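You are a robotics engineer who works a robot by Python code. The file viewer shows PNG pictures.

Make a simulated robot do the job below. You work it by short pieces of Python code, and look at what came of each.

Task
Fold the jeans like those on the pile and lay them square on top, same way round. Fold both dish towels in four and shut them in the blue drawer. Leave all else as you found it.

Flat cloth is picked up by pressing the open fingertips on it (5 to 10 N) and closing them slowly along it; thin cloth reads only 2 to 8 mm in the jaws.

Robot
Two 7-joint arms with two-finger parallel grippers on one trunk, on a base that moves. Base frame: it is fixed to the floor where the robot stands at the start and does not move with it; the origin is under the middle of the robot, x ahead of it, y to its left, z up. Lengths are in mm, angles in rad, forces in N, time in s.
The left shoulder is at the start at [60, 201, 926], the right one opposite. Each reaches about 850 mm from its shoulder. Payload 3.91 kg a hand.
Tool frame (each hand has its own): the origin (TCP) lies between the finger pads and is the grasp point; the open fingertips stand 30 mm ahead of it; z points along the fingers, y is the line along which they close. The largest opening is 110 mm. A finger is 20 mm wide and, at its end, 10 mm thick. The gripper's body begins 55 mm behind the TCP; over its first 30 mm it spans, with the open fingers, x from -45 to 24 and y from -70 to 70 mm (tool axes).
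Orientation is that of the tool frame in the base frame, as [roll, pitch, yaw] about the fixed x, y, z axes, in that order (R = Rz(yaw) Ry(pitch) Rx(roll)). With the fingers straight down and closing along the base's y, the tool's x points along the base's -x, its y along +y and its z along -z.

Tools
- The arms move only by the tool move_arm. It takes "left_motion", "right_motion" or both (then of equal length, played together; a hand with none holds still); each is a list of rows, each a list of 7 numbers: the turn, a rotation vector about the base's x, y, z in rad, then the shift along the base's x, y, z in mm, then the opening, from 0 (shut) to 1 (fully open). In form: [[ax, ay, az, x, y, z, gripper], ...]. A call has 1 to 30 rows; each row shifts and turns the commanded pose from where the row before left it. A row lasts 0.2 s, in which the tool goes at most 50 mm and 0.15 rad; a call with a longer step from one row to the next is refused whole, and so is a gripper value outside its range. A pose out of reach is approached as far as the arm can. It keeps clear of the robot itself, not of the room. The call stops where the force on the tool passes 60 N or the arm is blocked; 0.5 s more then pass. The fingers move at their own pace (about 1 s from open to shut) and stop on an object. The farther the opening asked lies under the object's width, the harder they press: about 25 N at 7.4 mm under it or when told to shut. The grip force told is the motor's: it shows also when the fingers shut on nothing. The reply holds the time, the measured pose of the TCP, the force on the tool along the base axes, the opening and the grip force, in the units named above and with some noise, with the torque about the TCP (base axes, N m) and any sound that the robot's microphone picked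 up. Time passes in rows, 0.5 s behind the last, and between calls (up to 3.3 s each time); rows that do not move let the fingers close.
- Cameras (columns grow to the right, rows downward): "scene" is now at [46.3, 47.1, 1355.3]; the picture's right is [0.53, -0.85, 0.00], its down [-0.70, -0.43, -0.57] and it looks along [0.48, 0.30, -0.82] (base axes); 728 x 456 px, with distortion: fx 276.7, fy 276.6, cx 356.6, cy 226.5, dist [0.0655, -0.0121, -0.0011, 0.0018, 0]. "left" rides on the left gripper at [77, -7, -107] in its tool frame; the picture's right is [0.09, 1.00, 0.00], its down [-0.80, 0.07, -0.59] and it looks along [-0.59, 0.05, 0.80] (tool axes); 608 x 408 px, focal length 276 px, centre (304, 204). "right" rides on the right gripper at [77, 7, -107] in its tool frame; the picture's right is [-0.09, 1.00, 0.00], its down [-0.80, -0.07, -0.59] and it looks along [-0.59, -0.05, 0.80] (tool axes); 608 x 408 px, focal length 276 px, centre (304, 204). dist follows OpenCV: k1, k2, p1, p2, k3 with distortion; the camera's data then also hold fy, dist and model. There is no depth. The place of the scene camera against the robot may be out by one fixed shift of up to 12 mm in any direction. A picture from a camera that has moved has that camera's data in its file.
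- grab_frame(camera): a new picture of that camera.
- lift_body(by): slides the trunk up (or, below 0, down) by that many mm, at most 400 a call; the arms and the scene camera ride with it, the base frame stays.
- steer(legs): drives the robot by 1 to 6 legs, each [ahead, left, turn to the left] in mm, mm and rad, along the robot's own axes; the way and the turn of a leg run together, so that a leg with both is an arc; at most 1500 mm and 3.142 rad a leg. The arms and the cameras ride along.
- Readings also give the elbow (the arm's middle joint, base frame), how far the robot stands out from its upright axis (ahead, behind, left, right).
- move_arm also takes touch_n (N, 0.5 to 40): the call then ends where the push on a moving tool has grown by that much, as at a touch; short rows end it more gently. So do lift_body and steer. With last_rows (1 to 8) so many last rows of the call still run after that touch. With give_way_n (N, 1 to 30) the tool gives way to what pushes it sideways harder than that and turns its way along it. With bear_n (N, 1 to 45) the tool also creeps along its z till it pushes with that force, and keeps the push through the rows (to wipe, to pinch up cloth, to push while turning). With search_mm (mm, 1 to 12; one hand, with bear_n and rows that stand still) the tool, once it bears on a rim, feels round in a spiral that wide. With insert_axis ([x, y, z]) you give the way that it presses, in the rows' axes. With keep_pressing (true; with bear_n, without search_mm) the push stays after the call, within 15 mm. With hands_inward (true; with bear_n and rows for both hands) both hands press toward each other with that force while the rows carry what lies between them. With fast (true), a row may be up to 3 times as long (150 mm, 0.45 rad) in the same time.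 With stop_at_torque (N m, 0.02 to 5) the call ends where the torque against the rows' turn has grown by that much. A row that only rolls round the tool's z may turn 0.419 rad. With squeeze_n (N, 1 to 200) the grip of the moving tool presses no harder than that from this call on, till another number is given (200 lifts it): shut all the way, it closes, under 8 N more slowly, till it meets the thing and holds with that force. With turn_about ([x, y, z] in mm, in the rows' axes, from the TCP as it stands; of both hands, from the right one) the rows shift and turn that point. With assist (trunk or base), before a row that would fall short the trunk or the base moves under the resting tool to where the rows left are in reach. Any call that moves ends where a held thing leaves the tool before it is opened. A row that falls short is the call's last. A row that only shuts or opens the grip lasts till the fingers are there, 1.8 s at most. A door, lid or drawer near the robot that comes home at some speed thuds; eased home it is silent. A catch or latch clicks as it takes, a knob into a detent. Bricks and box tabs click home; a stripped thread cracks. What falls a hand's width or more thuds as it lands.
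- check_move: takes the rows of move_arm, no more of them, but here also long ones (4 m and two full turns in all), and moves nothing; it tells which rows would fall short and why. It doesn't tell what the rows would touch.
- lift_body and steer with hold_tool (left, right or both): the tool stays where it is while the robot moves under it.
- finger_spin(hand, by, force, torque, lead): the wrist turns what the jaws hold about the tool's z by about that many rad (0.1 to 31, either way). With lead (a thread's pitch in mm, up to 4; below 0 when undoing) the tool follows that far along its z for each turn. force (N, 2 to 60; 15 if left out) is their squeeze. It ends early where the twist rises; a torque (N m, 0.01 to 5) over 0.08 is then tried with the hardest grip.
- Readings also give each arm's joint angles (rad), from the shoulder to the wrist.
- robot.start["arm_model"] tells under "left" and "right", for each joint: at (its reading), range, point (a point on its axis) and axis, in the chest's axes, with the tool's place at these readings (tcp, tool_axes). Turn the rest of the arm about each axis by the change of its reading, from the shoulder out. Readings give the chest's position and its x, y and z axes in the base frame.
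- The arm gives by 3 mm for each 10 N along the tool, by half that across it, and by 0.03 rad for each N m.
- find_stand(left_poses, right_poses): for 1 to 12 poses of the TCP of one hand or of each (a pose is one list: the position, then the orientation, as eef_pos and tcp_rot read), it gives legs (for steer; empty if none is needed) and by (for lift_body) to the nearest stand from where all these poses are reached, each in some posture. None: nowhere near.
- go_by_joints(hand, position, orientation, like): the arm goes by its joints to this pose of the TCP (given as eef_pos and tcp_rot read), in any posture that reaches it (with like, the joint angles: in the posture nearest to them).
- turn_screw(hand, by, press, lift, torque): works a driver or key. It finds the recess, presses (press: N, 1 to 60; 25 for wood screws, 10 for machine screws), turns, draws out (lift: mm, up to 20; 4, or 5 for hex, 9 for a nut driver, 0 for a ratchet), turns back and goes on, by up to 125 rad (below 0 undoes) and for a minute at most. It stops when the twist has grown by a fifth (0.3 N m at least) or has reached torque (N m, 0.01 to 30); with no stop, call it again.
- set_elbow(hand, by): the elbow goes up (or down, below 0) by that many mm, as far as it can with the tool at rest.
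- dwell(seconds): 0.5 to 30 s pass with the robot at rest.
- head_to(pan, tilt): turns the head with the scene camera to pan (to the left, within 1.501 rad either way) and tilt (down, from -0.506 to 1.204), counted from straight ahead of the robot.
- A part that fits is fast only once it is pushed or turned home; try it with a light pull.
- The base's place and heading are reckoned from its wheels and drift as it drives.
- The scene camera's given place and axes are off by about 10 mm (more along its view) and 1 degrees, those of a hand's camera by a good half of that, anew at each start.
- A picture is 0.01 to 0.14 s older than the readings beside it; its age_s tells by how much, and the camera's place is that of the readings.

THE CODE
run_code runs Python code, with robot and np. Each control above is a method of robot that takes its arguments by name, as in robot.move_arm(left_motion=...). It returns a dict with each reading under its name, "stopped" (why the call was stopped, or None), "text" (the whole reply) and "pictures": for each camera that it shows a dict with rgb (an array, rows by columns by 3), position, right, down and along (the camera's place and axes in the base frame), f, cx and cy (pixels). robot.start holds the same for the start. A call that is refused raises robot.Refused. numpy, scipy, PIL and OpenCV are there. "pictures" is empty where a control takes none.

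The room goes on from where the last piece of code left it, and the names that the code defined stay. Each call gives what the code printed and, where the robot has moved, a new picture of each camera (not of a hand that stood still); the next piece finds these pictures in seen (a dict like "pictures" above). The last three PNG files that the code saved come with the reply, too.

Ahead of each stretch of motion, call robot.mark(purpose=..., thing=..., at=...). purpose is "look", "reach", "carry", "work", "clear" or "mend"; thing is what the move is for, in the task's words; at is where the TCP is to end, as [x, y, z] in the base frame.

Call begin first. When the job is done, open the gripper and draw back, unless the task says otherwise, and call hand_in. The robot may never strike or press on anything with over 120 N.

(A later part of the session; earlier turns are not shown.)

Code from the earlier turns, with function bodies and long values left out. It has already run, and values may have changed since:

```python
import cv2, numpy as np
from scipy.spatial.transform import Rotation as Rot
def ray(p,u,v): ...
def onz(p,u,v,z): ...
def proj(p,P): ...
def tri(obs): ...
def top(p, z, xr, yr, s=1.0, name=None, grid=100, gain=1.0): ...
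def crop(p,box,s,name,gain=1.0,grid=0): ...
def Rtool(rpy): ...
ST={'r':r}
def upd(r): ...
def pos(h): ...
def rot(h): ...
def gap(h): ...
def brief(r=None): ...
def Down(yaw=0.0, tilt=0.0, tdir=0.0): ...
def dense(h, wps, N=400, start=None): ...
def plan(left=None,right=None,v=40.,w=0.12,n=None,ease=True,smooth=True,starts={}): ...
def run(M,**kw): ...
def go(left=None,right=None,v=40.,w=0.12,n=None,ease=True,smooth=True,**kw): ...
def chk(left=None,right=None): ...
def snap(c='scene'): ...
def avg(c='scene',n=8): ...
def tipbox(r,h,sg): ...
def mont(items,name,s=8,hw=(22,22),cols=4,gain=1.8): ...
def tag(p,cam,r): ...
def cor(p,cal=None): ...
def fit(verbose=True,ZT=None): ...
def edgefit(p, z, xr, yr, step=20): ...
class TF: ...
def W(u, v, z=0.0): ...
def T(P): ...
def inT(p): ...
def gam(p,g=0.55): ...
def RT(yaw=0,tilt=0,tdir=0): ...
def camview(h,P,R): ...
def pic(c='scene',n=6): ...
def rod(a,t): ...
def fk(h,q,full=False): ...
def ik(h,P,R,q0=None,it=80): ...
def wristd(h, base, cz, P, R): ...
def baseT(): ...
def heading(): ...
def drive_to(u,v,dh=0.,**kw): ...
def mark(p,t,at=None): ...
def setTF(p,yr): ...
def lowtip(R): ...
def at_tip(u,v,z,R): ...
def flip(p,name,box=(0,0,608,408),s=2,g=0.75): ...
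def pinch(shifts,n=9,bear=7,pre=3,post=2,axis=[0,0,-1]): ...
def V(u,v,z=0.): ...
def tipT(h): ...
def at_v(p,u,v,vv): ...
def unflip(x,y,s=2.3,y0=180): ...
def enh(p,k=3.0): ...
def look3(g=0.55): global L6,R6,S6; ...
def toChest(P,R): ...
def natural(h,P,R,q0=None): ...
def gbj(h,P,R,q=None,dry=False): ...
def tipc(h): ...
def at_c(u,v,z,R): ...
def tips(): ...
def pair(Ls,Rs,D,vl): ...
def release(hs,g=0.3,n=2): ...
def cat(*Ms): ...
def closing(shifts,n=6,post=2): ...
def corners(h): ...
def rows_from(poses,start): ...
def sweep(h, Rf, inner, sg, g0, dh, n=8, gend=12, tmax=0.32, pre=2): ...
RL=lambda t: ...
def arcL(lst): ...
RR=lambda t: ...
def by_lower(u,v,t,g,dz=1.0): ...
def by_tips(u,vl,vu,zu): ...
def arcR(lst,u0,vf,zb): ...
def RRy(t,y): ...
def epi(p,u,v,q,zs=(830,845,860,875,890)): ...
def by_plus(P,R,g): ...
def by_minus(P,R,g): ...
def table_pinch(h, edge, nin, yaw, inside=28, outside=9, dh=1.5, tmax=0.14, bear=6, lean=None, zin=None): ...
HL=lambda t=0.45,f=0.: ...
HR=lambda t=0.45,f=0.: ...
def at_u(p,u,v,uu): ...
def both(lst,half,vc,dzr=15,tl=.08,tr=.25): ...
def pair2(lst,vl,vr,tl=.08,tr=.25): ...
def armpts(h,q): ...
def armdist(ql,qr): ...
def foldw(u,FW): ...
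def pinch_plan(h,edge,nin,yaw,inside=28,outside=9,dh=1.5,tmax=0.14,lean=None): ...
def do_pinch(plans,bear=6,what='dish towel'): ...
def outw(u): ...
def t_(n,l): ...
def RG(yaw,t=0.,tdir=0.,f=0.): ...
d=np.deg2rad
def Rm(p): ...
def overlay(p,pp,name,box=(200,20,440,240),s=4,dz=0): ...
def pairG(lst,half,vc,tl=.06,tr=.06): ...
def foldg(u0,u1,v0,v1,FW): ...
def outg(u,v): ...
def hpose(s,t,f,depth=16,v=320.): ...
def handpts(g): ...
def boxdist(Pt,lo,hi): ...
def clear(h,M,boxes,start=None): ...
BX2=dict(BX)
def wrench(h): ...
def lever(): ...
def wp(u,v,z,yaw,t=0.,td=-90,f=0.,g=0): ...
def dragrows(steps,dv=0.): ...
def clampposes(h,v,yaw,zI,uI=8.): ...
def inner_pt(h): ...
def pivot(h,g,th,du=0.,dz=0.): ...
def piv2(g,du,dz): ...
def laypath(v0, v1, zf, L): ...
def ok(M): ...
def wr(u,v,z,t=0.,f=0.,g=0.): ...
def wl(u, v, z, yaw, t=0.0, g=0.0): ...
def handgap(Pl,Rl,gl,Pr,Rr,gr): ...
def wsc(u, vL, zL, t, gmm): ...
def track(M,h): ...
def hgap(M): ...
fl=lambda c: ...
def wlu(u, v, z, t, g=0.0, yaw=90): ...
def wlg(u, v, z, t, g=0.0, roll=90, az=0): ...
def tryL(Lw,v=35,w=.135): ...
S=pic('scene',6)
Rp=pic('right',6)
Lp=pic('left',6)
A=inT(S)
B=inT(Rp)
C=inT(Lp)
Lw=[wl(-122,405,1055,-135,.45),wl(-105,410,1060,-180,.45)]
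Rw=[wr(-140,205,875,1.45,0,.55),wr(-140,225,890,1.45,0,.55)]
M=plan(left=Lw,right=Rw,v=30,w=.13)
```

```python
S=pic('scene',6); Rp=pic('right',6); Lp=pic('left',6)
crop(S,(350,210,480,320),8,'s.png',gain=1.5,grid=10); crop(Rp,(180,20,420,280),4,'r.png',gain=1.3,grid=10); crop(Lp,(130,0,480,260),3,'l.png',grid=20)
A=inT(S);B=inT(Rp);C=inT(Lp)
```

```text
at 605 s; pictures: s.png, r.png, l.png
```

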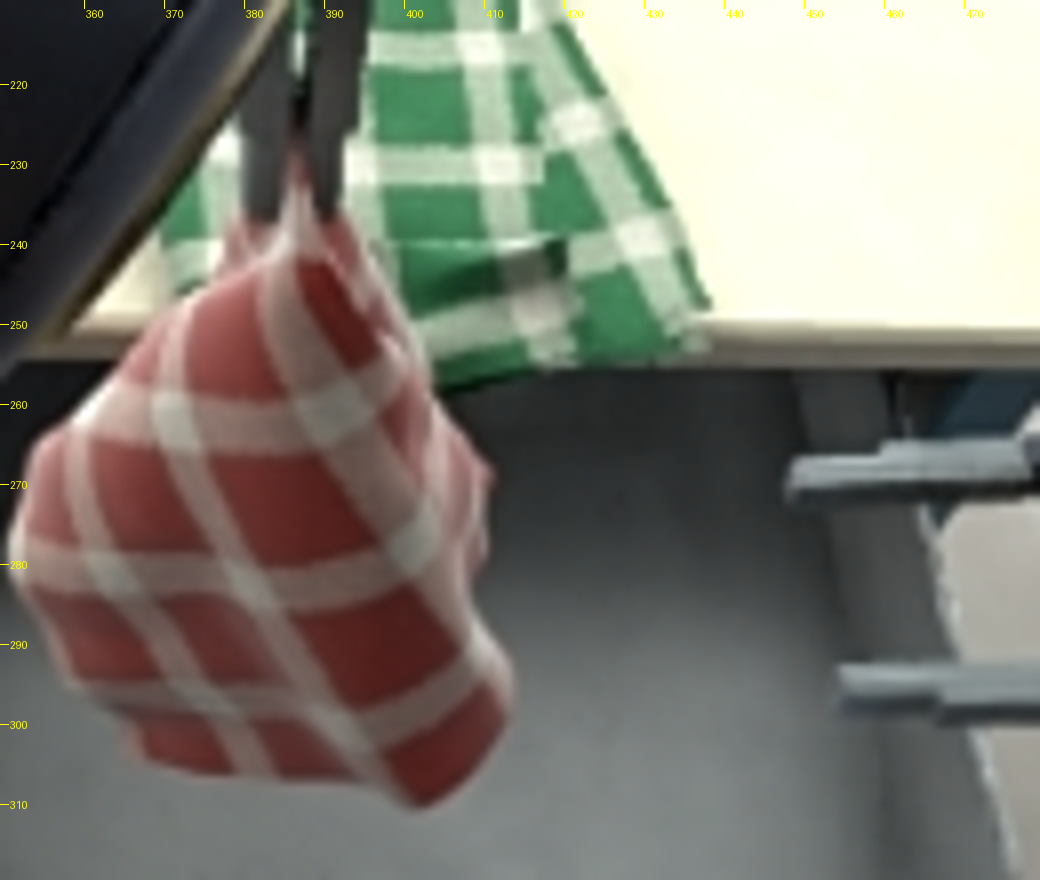

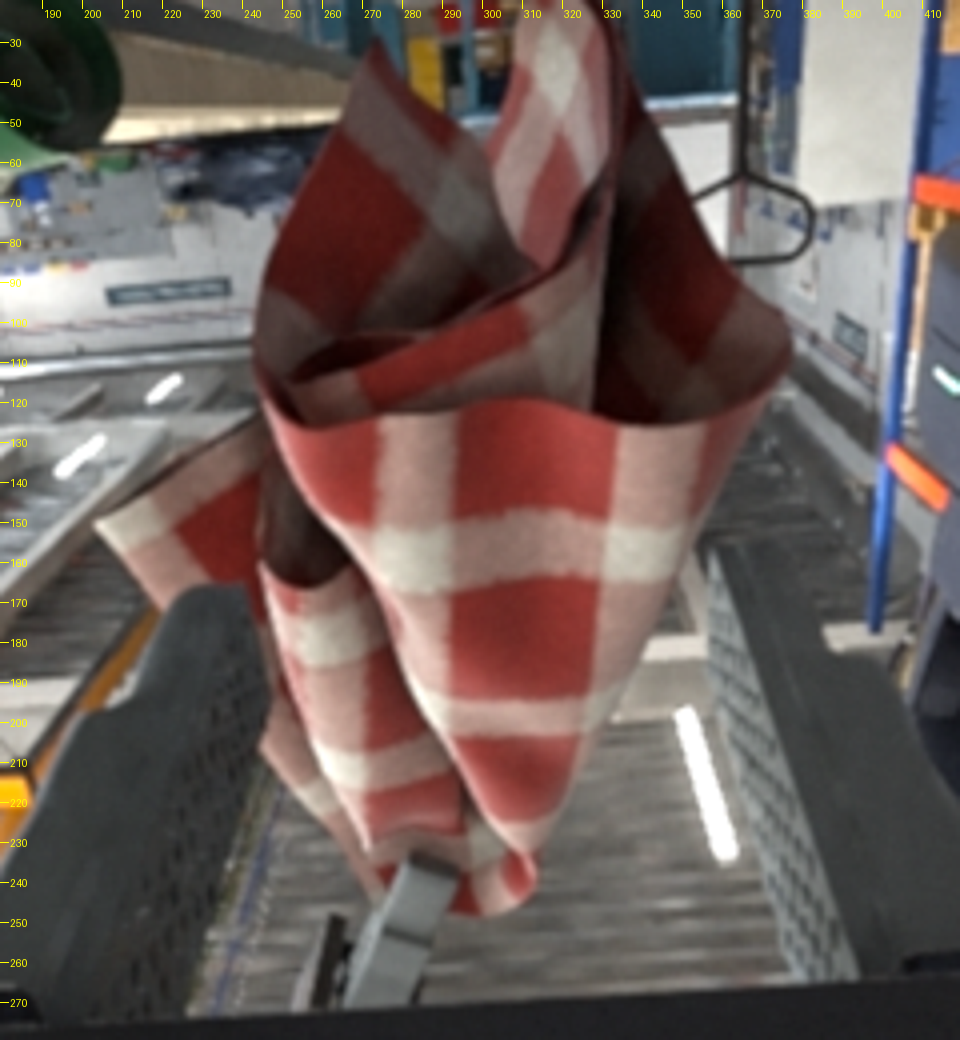

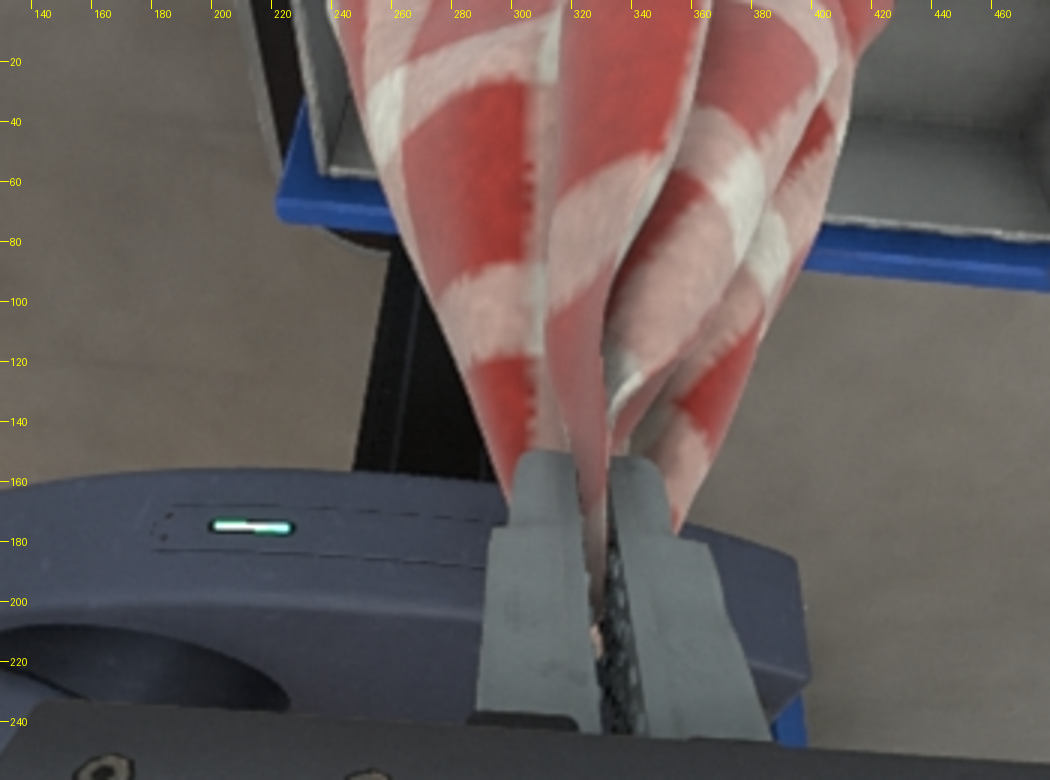

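```python
t_('S',[(A,411,268),(B,243,115)])
t_('bulge',[(A,402,311),(B,377,105)])
t_('edge mid',[(A,413.5,295),(B,342,125)])
t_('cross',[(A,409,293),(B,341,158)])
t_('cross2',[(A,401,277),(B,337,198)])
t_('cross3',[(A,404,268),(B,283,156)])
def alongray(P,px,vs=(300,330,360,390,420,450),Q=None):
    r=ray(P,*px); o=P['position']
    return [(int(v),*(o+r*(v-o[1])/r[1])[[0,2]].round().astype(int).tolist(), proj(A if Q is None else Q,np.array([o+r*(v-o[1])/r[1]]))[0].round().astype(int).tolist()) for v in vs]
for nm,px in (('S',(243,115)),('L4',(273,28)),('e1',(284,122)),('e2',(342,125)),('wing',(203,150)),('w2',(244,160))):
    print(nm,alongray(B,px))
```

```text
S (array([-92.6, 322.2, 874.4]), [0.6287707161939482, 0.628770716193918])
bulge (array([-213.9,  359.5,  881.8]), [0.9724290474426577, 0.9724290474426087])
edge mid (array([-176. ,  327.6,  890.2]), [0.140886351203878, 0.1408863512038473])
cross (array([-180.4,  345.1,  925.2]), [4.184002922003185, 4.184002922003114])
cross2 (array([-173. ,  372.7,  987.1]), [1.3635665888113502, 1.36356658881137])
cross3 (array([-117.9,  351.3,  923. ]), [1.2690711528811955, 1.26907115288131])
S [(300, -98, 870, [419, 271]), (330, -91, 875, [408, 268]), (360, -84, 881, [397, 264]), (390, -78, 887, [387, 261]), (420, -71, 892, [376, 258]), (450, -64, 898, [365, 254])]
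L4 [(300, -128, 817, [417, 289]), (330, -126, 815, [406, 288]), (360, -123, 813, [396, 287]), (390, -120, 811, [385, 286]), (420, -118, 809, [375, 286]), (450, -115, 807, [364, 285])]
e1 [(300, -129, 878, [421, 280]), (330, -126, 884, [410, 278]), (360, -123, 891, [399, 276]), (390, -120, 898, [388, 273]), (420, -118, 904, [377, 271]), (450, -115, 911, [366, 269])]
e2 [(300, -173, 883, [424, 295]), (330, -176, 891, [413, 295]), (360, -180, 898, [401, 295]), (390, -183, 906, [390, 295]), (420, -187, 913, [378, 295]), (450, -190, 921, [366, 295])]
wing [(300, -61, 894, [419, 255]), (330, -49, 903, [408, 249]), (360, -37, 912, [397, 244]), (390, -25, 921, [387, 238]), (420, -13, 930, [376, 233]), (450, 0, 939, [365, 227])]
w2 [(300, -92, 905, [421, 263]), (330, -85, 916, [410, 259]), (360, -77, 926, [399, 254]), (390, -69, 937, [388, 249]), (420, -61, 948, [377, 245]), (450, -54, 958, [366, 240])]
at 605 s; pictures: none, as the robot has not moved
```

```python
def wra(u,v,z,t,az,g=0.,f=0.):
    R=Rot.from_euler('z',d(az))*HR(t,f); return (at_c(u,v,z,R),R,g)
Q=np.array([-146,329,928.]); dr=np.array([-np.sin(d(40)),np.cos(d(40)),0])
Lw=[wl(-155,410,1100,-180,.45)]
Rw=[wra(*(Q-42*dr),1.5,40,.72)]
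M=plan(left=Lw,right=Rw,v=14,w=.11)
print(len(M['left_motion']),fl(clear('left',M,BX2)),fl(clear('right',M,BX2)),hgap(M))
chk(right=Rw+[wra(*(Q+40*dr),1.5,40,.72)])
if ok(M):
    mark('reach','red dish towel',Rw[-1][0]); run(M); brief(); print(tipc('left'),tipc('right'))
```

```text
8 {} {'slab': 13.1, 'green': 6.3} [228, 218, 208, 200, 193, 188, 186, 184]
every row is in reach
every row is in reach
t 606.8 stopped: None | base [-53.2, 527.8, -0.037] chest z 1143.7
  left [302.7, 436.4, 1126.9] [-3.138, 0.45, -0.051] F [-0.7, -0.7, -1.1] gap 4.0 g 4.3 elb [122.0, 555.0, 1418.0]
  right [338.6, 298.7, 930.1] [3.054, 1.501, -1.009] F [0.1, 0.3, 0.8] gap 78.7 g 0.1 elb [310.0, 200.0, 1212.0]
  >> left joints allow a turn about the tool's z of [3.491, -2.967]
  >> right joints allow a turn about the tool's z of [2.618, -3.491]
[-155.4  410.5 1099.9] [-119.4  297.4  928. ]
at 607 s; pictures: scene, right, left
```

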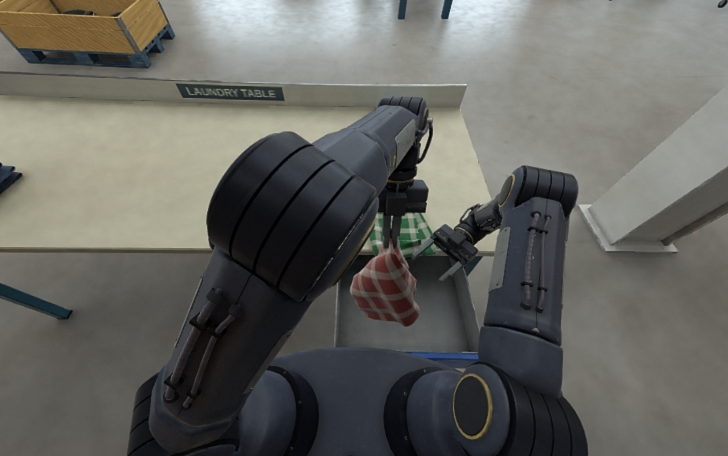

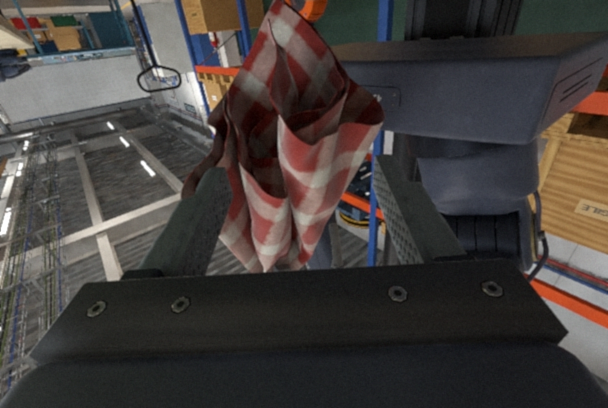

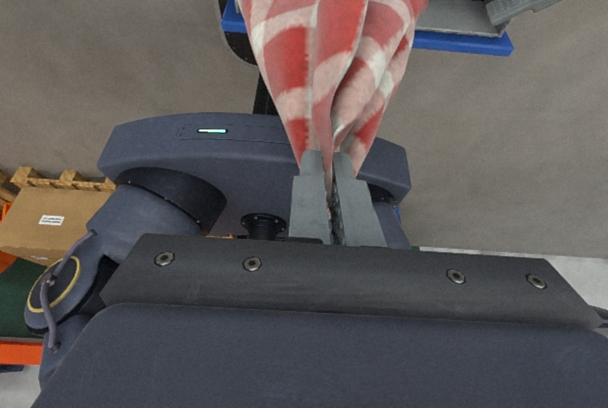

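```python
S=pic('scene',6); Rp=pic('right',6)
crop(S,(350,220,490,350),7,'s.png',gain=1.5,grid=10); crop(Rp,(150,0,460,280),3.4,'r.png',gain=1.3,grid=20)
A=inT(S);B=inT(Rp); print(proj(A,Q[None]),proj(B,Q[None]))
```

```text
[[414.3 277.9]] [[300.  148.8]]
at 608 s; pictures: s.png, r.png
```

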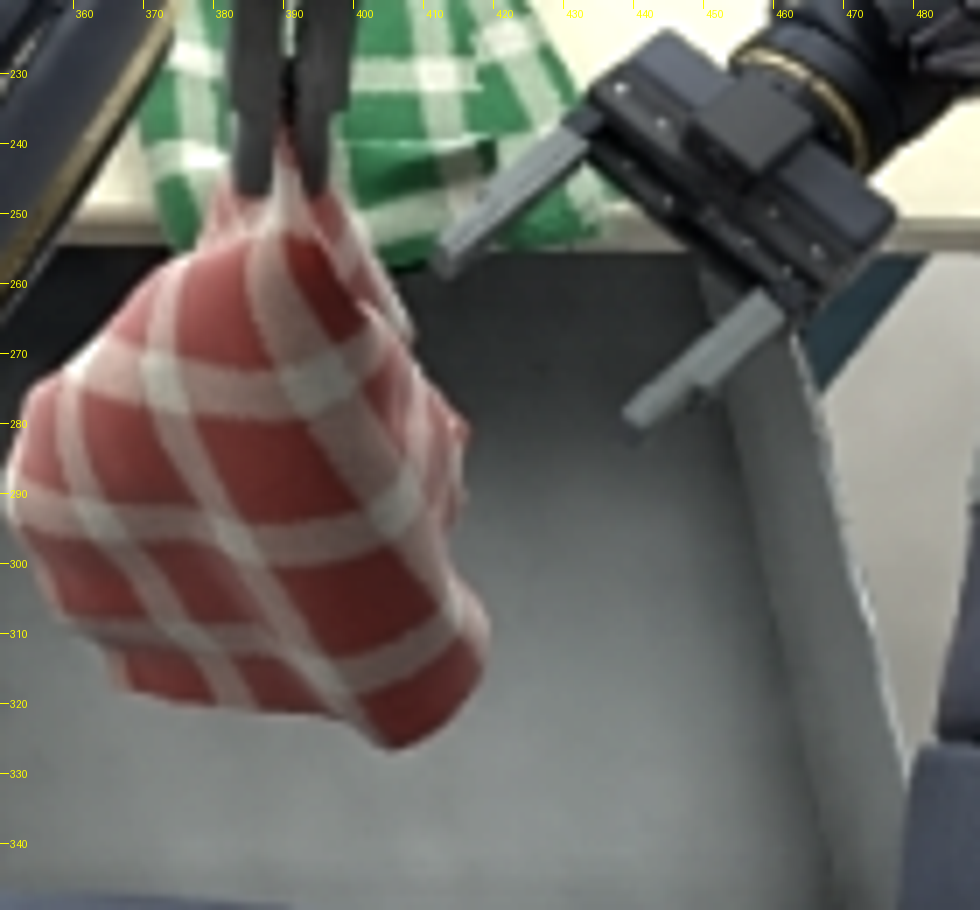

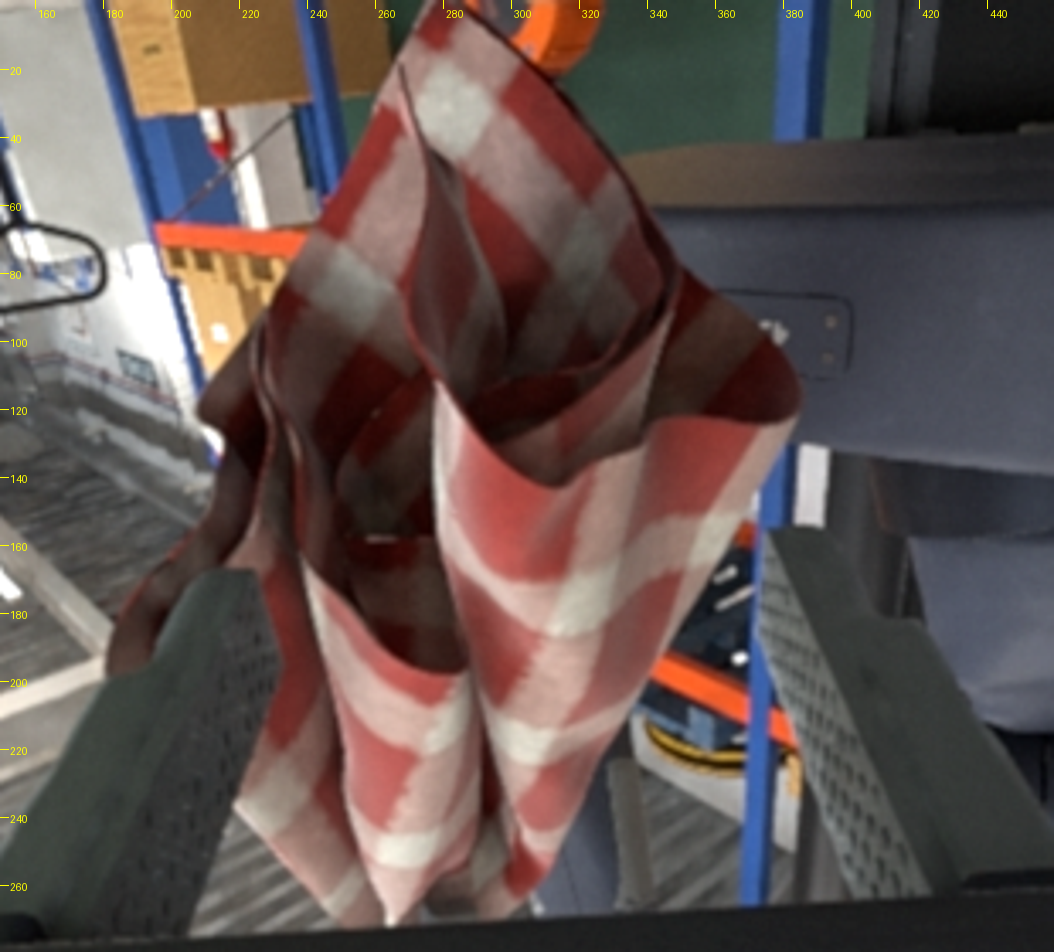

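```python
def inhand(X,h='right'):
    return rot(h).inv().apply(W(*X)-pos(h))
for nm,a,b in (('U low',(416.5,281),(305,141)),('U2',(416.5,281),(290,127)),('ridge',(415.5,291),(278,112)),('ridge2',(415.5,291),(270,90)),('bulge',(406,326),(385,112)),('e2',(419,310),(378,122)),('w2',(408,267),(240,165)),('w2b',(408,267),(275,197))):
    X,res=tri([(A,*a),(B,*b)]); print(nm,X,round(res[0],1),'hand',inhand(X))
B0=B
for X in ([-142.6,322.2,914.4],[-178,322,923],[-226,327.6,930],[-168,351,963]): print(X,proj(B,np.array([X])),proj(A,np.array([X])),inhand(X))
```

```text
U low [-149.7  324.1  921.8] 2.1 hand [ 3.4  6.1 70.2]
U2 [-141.1  322.1  908.8] 5.0 hand [16.9  0.7 64.1]
ridge [-153.4  331.   899.7] 16.8 hand [25.   4.4 79.4]
ridge2 [-147.6  327.6  885.2] 16.7 hand [39.9  2.  74.2]
bulge [-269.4  358.5  936.3] 5.9 hand [-17.7  76.2 172.1]
e2 [-227.9  328.1  930.5] 0.2 hand [ -8.6  63.7 122.7]
w2 [-111.3  342.2  928.3] 4.4 hand [ -2.6 -34.9  59.2]
w2b [-134.6  350.4  968.3] 1.6 hand [-43.9 -22.   77.5]
[-142.6, 322.2, 914.4] [[300.4 132.2]] [[415.9 278.9]] [11.2  1.9 64.8]
[-178, 322, 923] [[340.6 130.6]] [[418.4 290.9]] [ 1.3 29.2 86.6]
[-226, 327.6, 930] [[376.8 122. ]] [[419.2 309.3]] [ -8.   62.6 121.1]
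[-168, 351, 963] [[308.  174.6]] [[408.7 280.1]] [-39.9   3.2  99.7]
at 608 s; pictures: none, as the robot has not moved
```

```python
def camat(Bc,Pold,Rold,shift,h='right'):
    # the hand camera at an earlier pose, moved by the cloth's shift (table frame)
    Rz=Rot.from_euler('z',-TF.a); Rn=Rz*rot(h); Ro=Rz*Rold; D=Ro*Rn.inv(); q=dict(Bc)
    q['position']=T(Pold)+D.apply(Bc['position']-T(pos(h)))+np.array(shift)
    for k in ('right','down','along'): q[k]=D.apply(Bc[k])
    return q
B2=camat(B,np.array([295.4,220.8,894.2]),Rot.from_euler('xyz',[-3.107,1.45,-1.578]),(-50.2,0,40))
for nm,a,b in (('inner',(252,115),(287,123)),('L4 corner',(273,28),(267,17)),('w2 corner',(244,160),(240,165)),('w2 U',(258,166),(280,197)),('w2 U2',(255,166),(262,190)),('w2 x',(258,179),(270,214)),('w2 x2',(265,212),(265,250)),('stripe e1',(284,122),(330,137)),('x e1',(283,156),(316,178)),('wing',(203,150),(183,197)),('S',(243,115),(290,127)),('S2',(243,110),(278,112))):
    X,res=tri([(B2,*a),(B,*b)]); print(nm,X,round(res[0],1),'hand',inhand(X),'scene',proj(A,X[None])[0])
```

```text
inner [-147.3  342.4  915.9] 2.7 hand [ 8.4 -7.4 83.1] scene [408.3 280.3]
L4 corner [-170.8  384.7  851.3] 0.3 hand [ 69.5 -16.8 135. ] scene [389.6 298.2]
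w2 corner [-124.2  381.1  960.8] 12.6 hand [-37.6 -49.6  94.9] scene [394.5 263.8]
w2 U [-140.9  356.2  973.8] 0.8 hand [-49.9 -20.8  85.6] scene [406.  267.7]
w2 U2 [-135.2  374.6  976.3] 3.3 hand [-53.2 -37.   95.9] scene [398.3 265. ]
w2 x [-135.7  368.9  994. ] 0.8 hand [-70.6 -32.9  90.6] scene [401.7 261.7]
w2 x2 [-133.   389.6 1048.8] 0.1 hand [-126.3  -47.9  100.9] scene [395.6 248.8]
stripe e1 [-175.5  330.4  926.4] 2.0 hand [-2.6 22.  91.2] scene [415.1 289.3]
x e1 [-169.4  342.5  961.5] 2.1 hand [-38.    9.7  94.2] scene [412.2 281. ]
wing [-76.1 387.8 959.5] 1.3 hand [-34.9 -90.9  69.5] scene [390.4 247.3]
S [-141.6  331.3  914.2] 1.7 hand [11.  -4.8 71.1] scene [412.2 278.6]
S2 [-140.5  341.1  908.8] 4.6 hand [ 15.8 -11.9  78.3] scene [408. 279.]
at 608 s; pictures: none, as the robot has not moved
```

```python
R0=rot('right'); P0=pos('right')
Pm=P0+R0.apply([-8,3,40]); Pe=P0+R0.apply([-10,3,90])
M=plan(right=[(Pm,R0,.66),(Pe,R0,.62)],v=20)
M['right_motion']+=[[0,0,0,0,0,0,g] for g in (.45,.3,.15,0.,0.,0.)]
print(len(M['right_motion']),fl(clear('right',M,BX2)),hgap(M))
if ok(M):
    mark('reach','red dish towel',Pe); run(M); brief(); print(tipc('left'),tipc('right'))
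    S=pic('scene',6); Rp=pic('right',6)
    crop(S,(340,220,480,350),7,'s.png',gain=1.5,grid=10); crop(Rp,(150,0,460,280),3.4,'r.png',gain=1.3,grid=20)
```

```text
12 {'slab': 16.4, 'green': 7.1} [178, 167, 160, 156, 147, 143, 143, 143, 143, 143, 143, 143]
every row is in reach
t 612.9 stopped: None | base [-53.2, 527.8, -0.037] chest z 1143.7
  left [303.0, 436.3, 1127.0] [-3.138, 0.45, -0.051] F [-0.5, -0.6, -1.4] gap 4.0 g 3.9 elb [122.0, 554.0, 1417.0]
  right [281.2, 368.4, 933.9] [2.993, 1.501, -1.072] F [0.5, 0.9, 0.3] gap 14.6 g 22.3 elb [310.0, 226.0, 1247.0]
  >> left_mean force [-0.88, -0.71, -1.46]
  >> right_mean force [0.34, 0.6, 0.55]
  >> right joints allow a turn about the tool's z of [1.745, -3.491]
[-155.1  410.4 1100. ] [-179.9  364.4  931.8]
at 613 s; pictures: scene, right, s.png, r.png
```

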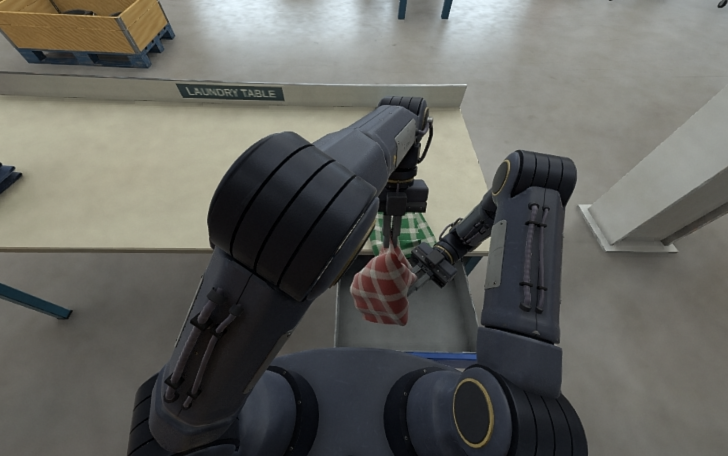

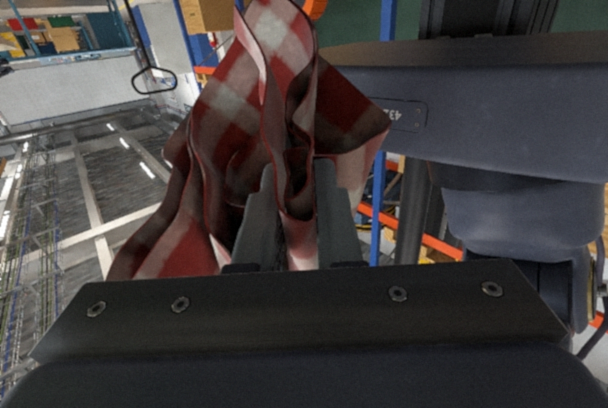

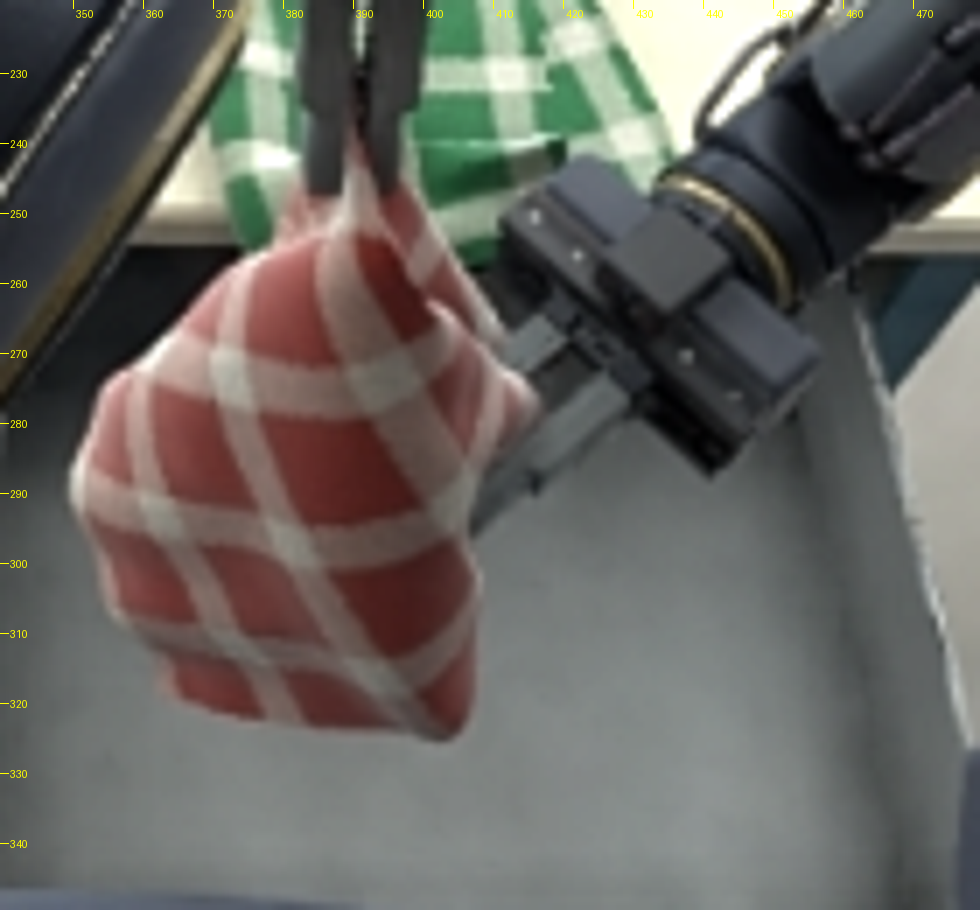

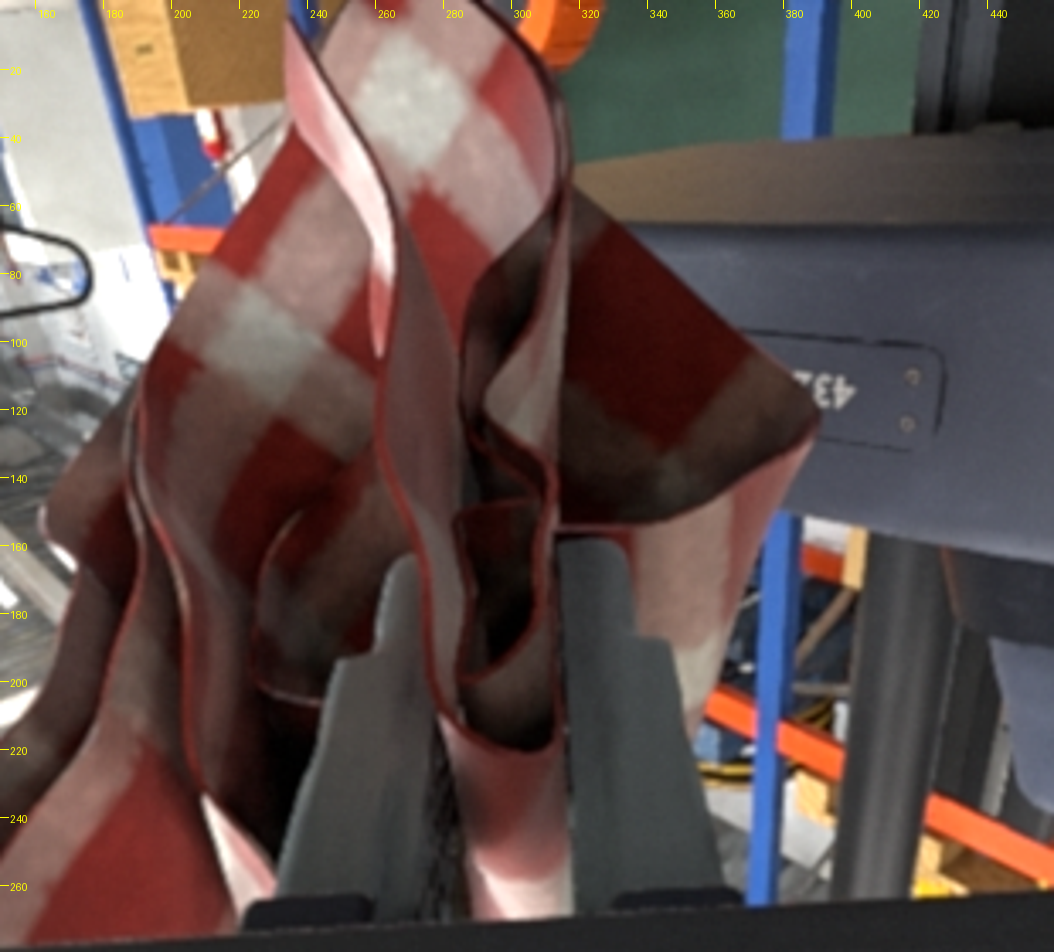

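```python
tp=tipc('right')
M=plan(right=[wra(tp[0],tp[1]+1,tp[2],1.5,30,.24),wra(tp[0]+3,tp[1]+4,tp[2],1.5,12,.24)],n=5,starts={'right':(pos('right'),rot('right'),.22)})
M['right_motion']+=[[0,0,0,0,0,0,0.]]*3
print(len(M['right_motion']),fl(clear('right',M,BX2)),hgap(M))
if ok(M):
    mark('mend','red dish towel',wra(tp[0]+3,tp[1]+4,tp[2],1.5,12)[0]); run(M); brief(); print(tipc('left'),tipc('right'))
    S=pic('scene',6); Rp=pic('right',6)
    crop(S,(340,220,480,350),7,'s.png',gain=1.5,grid=10); crop(Rp,(150,0,460,280),3.4,'r.png',gain=1.3,grid=20)
```

```text
8 {'green': 13.2} [144, 147, 150, 153, 154, 154, 154, 154]
every row is in reach
t 616.0 stopped: None | base [-53.2, 527.8, -0.037] chest z 1143.7
  left [303.0, 436.3, 1127.0] [-3.138, 0.45, -0.051] F [-0.9, -0.6, -1.5] gap 4.0 g 4.8 elb [122.0, 555.0, 1417.0]
  right [271.8, 366.7, 933.3] [-3.072, 1.499, -1.333] F [0.2, 0.5, 0.5] gap 4.3 g 23.9 elb [282.0, 172.0, 1260.0]
  >> left_mean force [-0.92, -0.72, -1.44]
  >> right_mean force [0.21, 0.61, 0.5]
  >> right joints allow a turn about the tool's z of [3.142, -3.491]
[-155.1  410.4 1100. ] [-176.4  368.5  931.2]
at 616 s; pictures: scene, right, s.png, r.png
```

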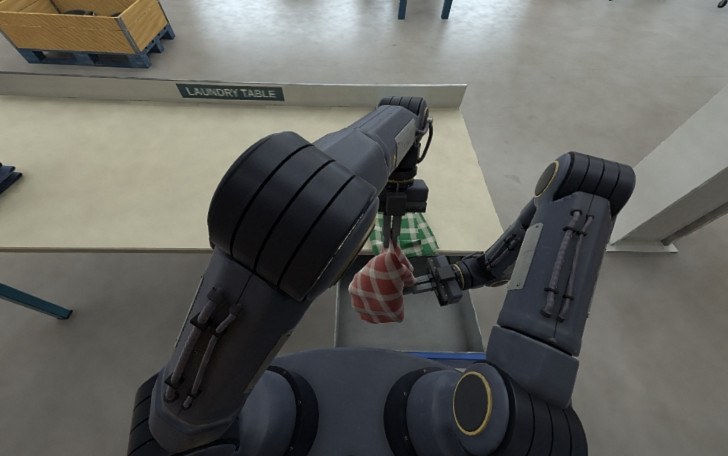

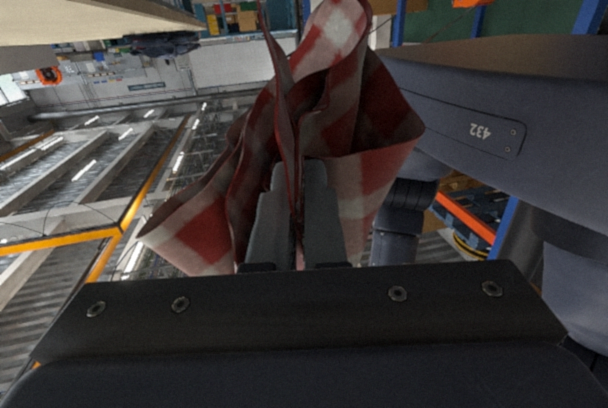

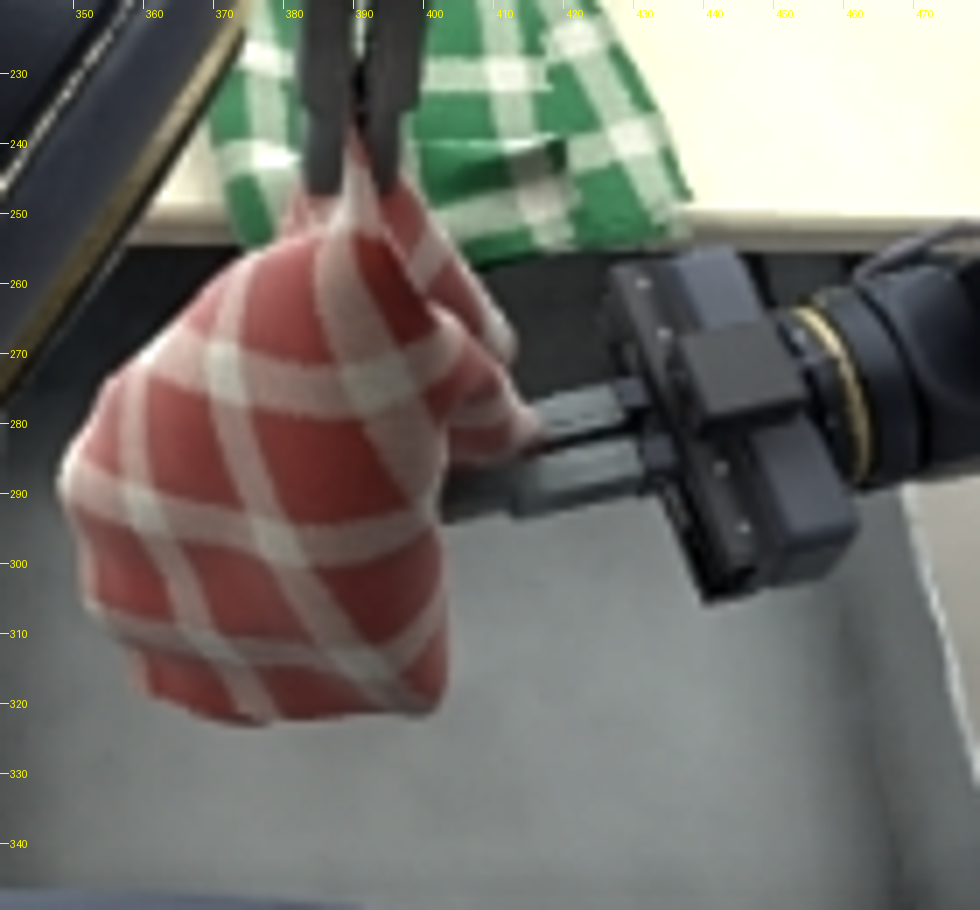

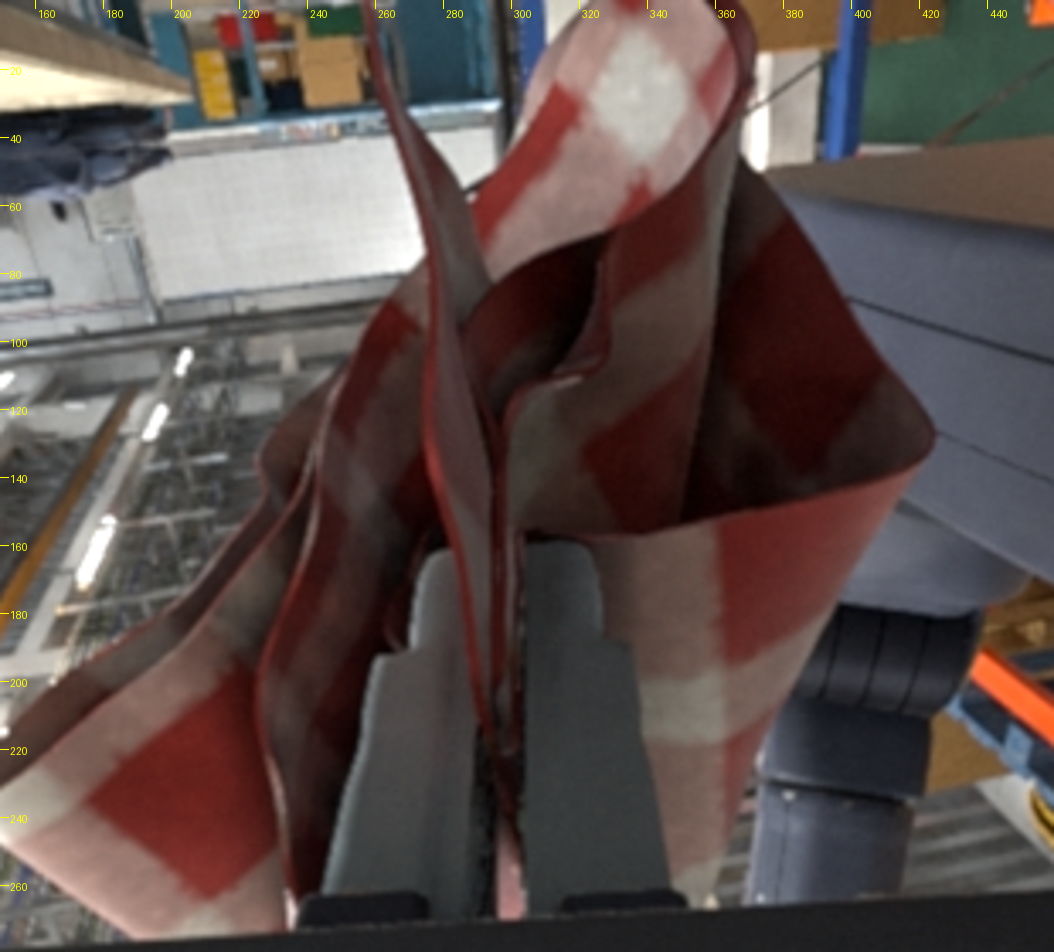

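```python
Lw=[wl(-162,420,1030,-140,.42),wl(-175,424,930,-100,.35),wl(-185,423,860,-90,.3)]
Rw=[wra(-176,305,905,1.15,6),wra(-180,245,870,.65,0),wra(-185,230,860,.3,0)]
M=plan(left=Lw,right=Rw,v=28,w=.12)
sep=[round(float(np.linalg.norm(a[0]+30*a[1].as_matrix()[:,2]-b[0]-30*b[1].as_matrix()[:,2]))) for a,b in zip(track(M,'left'),track(M,'right'))]
cl=fl(clear('left',M,BX2)),fl(clear('right',M,BX2))
print(len(M['left_motion']),cl,hgap(M),sep)
if ok(M) and min([99]+[x for c in cl for x in c.values()])>12:
    mark('carry','red dish towel',Rw[-1][0]); run(M); brief(); print(tipc('left'),tipc('right'))
    S=pic('scene',6); Rp=pic('right',6); Lp=pic('left',6)
    crop(S,(320,220,500,350),6,'s.png',gain=1.5,grid=10); crop(Rp,(100,0,510,280),2.4,'r.png',gain=1.3,grid=20); crop(Lp,(100,0,510,280),2.4,'l.png',gain=1.3,grid=20)
```

```text
17 ({}, {}) [156, 156, 155, 154, 154, 154, 154, 155, 158, 162, 166, 169, 170, 168, 156, 147, 143] [174, 173, 172, 171, 170, 170, 171, 173, 177, 181, 185, 188, 189, 190, 191, 192, 193]
every row is in reach
t 620.1 stopped: None | base [-53.2, 527.8, -0.037] chest z 1144.5
  left [260.5, 460.4, 889.3] [3.136, 0.291, 1.527] F [-0.9, -0.9, -0.9] gap 4.0 g 4.3 elb [114.0, 481.0, 1359.0]
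  right [250.8, 249.1, 889.3] [-3.14, 0.302, -1.614] F [0.2, 0.8, 0.1] gap 4.3 g 23.6 elb [223.0, 252.0, 1391.0]
  >> left joints allow a turn about the tool's z of [3.84, -2.094]
  >> right joints allow a turn about the tool's z of [2.967, -3.84]
[-185.4  423.8  860.6] [-185.7  229.8  860.7]
at 621 s; pictures: scene, right, left, s.png, r.png, l.png
```

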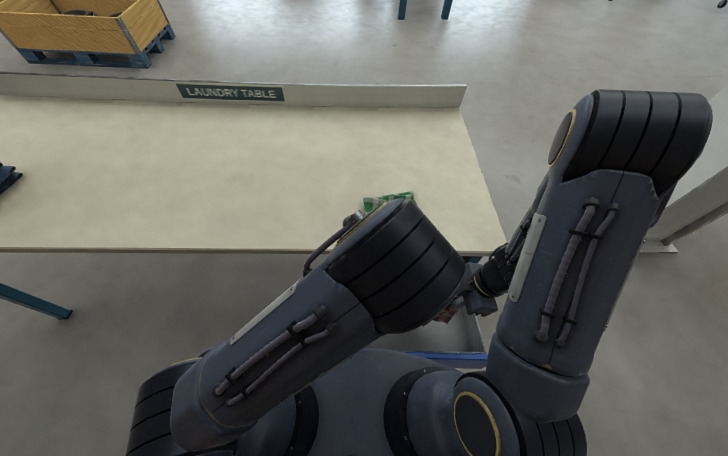

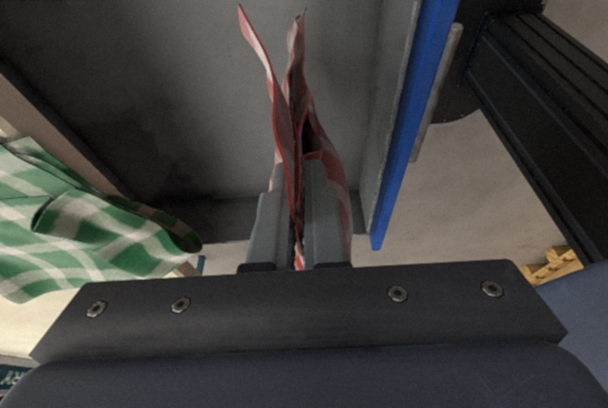

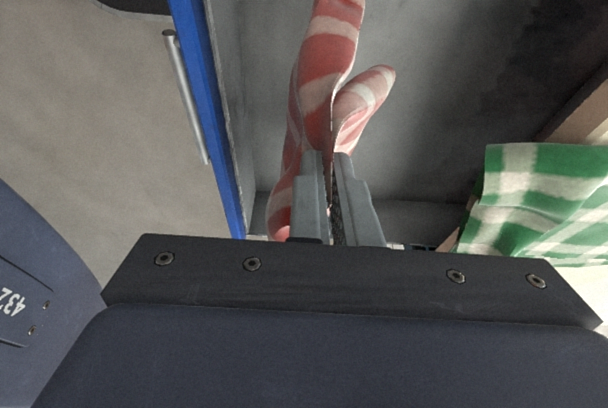

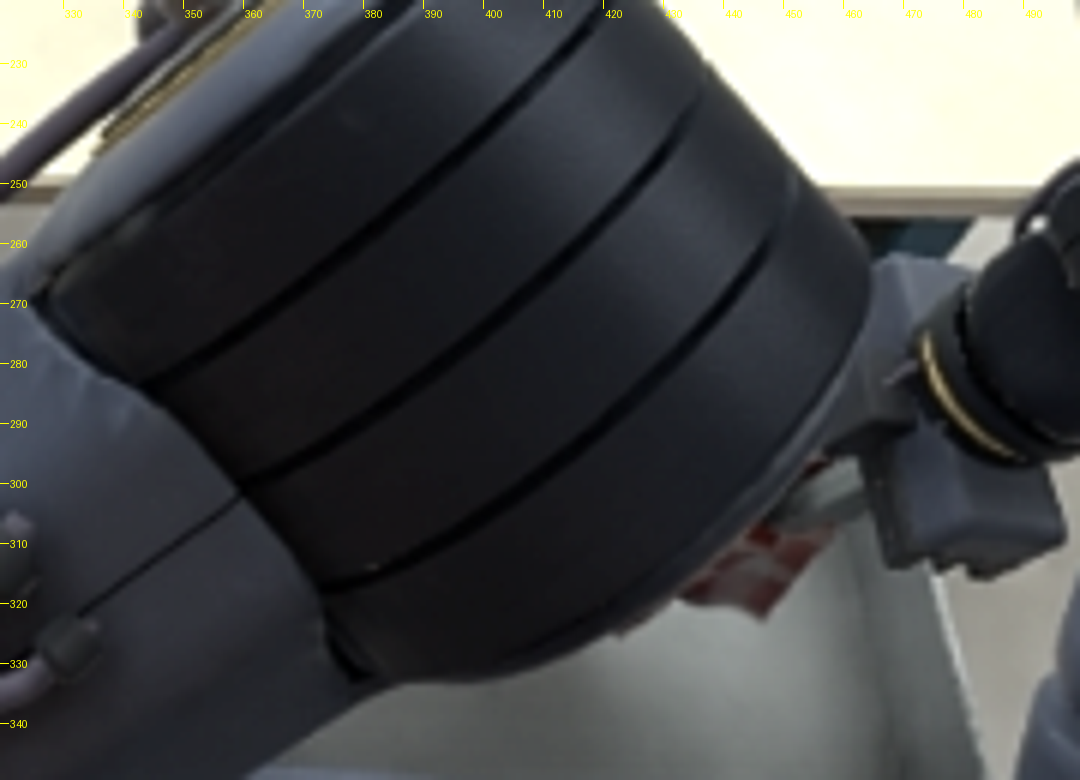

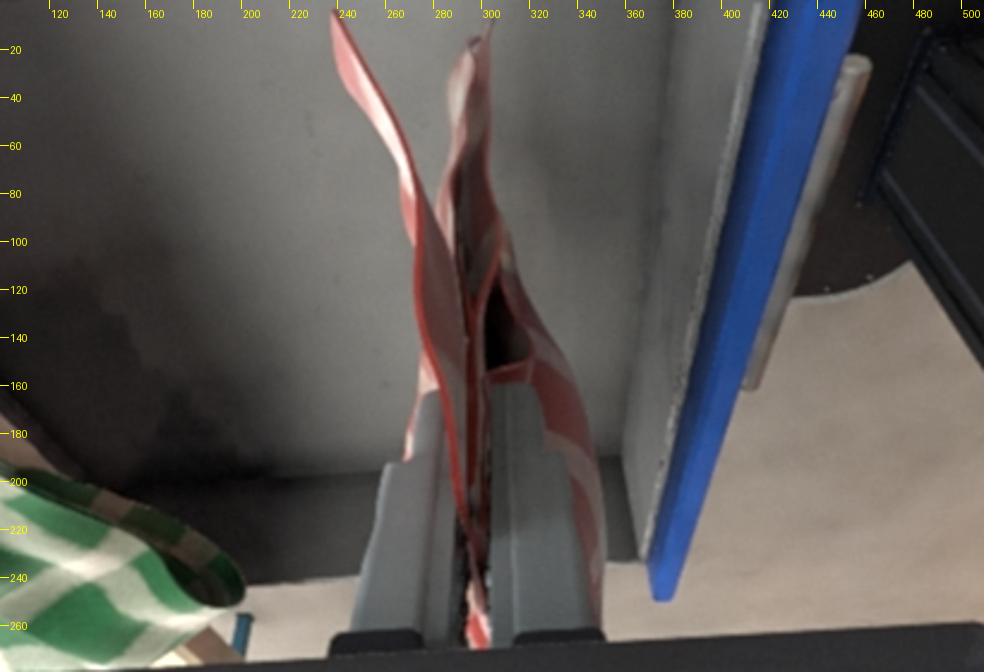

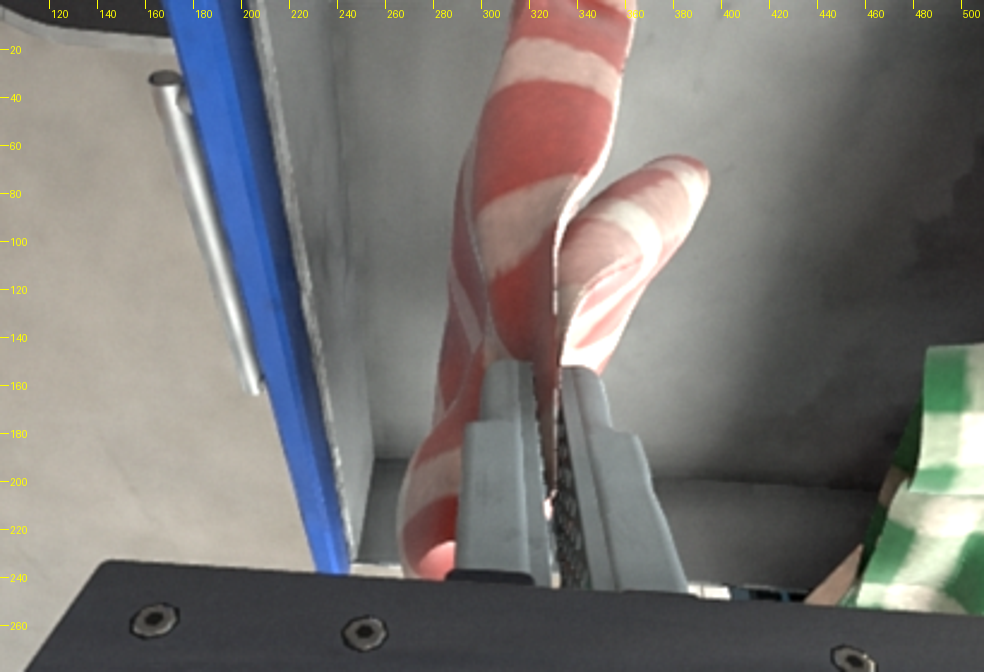

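```python
A=inT(S);B=inT(Rp);C=inT(Lp)
def onsph(P,px,c,rad):
    r=ray(P,*px); o=P['position']-c; b=o@r; q=b*b-(o@o-rad*rad)
    return None if q<0 else P['position']+r*(-b+np.sqrt(q))
tl,tr=tipc('left'),tipc('right')
for rad in (130,150,165):
    print(rad,'3/4 wing',onsph(C,(392,70),tl,rad),'1/2 edge',onsph(C,(360,0),tl,rad),'| L4',onsph(B,(239,3),tr,rad),'L1',onsph(B,(305,8),tr,rad),'in',onsph(B,(297,15),tr,rad))
t_('L1 corner',[(A,446.5,322.5),(B,305,8)]); t_('L1 corner b',[(A,446.5,322.5),(B,297,15)]);t_('L1 c',[(A,446.5,322.5),(B,320,152)])
print(ST['r']['left_joint angles'],ST['r']['right_joint angles'],T(ST['r']['left_elbow']),T(ST['r']['right_elbow']))
```

```text
130 3/4 wing [-127.1  424.1  744.4] 1/2 edge [-164.7  468.2  740.2] | L4 [-151.4  182.7  744.4] L1 [-195.   191.8  736.7] in [-189.   196.1  735.1]
150 3/4 wing [-120.7  415.   725.5] 1/2 edge [-160.8  461.8  717.6] | L4 [-146.9  189.6  721.4] L1 [-195.1  199.3  714.1] in [-188.5  203.9  712.9]
165 3/4 wing [-116.   408.3  711.7] 1/2 edge [-158.1  457.2  701.3] | L4 [-143.7  194.6  705. ] L1 [-195.2  204.7  697.9] in [-188.2  209.4  696.9]
L1 corner (array([-193.7,  199.7,  714.9]), [1.5451884410010777, 1.5451884410010592])
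L1 corner b (array([-190.7,  201.6,  716.7]), [2.2435836482078804, 2.243583648207896])
L1 c (array([-211.3,  238.6,  826.3]), [13.453819294726141, 13.453819294726154])
[-1.236, 1.211, -0.747, 2.11, -1.553, -0.651, 0.862] [-0.12, 0.73, -0.738, 2.243, -2.131, -0.506, 0.161] [-332.9  446.3 1359. ] [-213.6  222.5 1391. ]
at 621 s; pictures: none, as the robot has not moved
```

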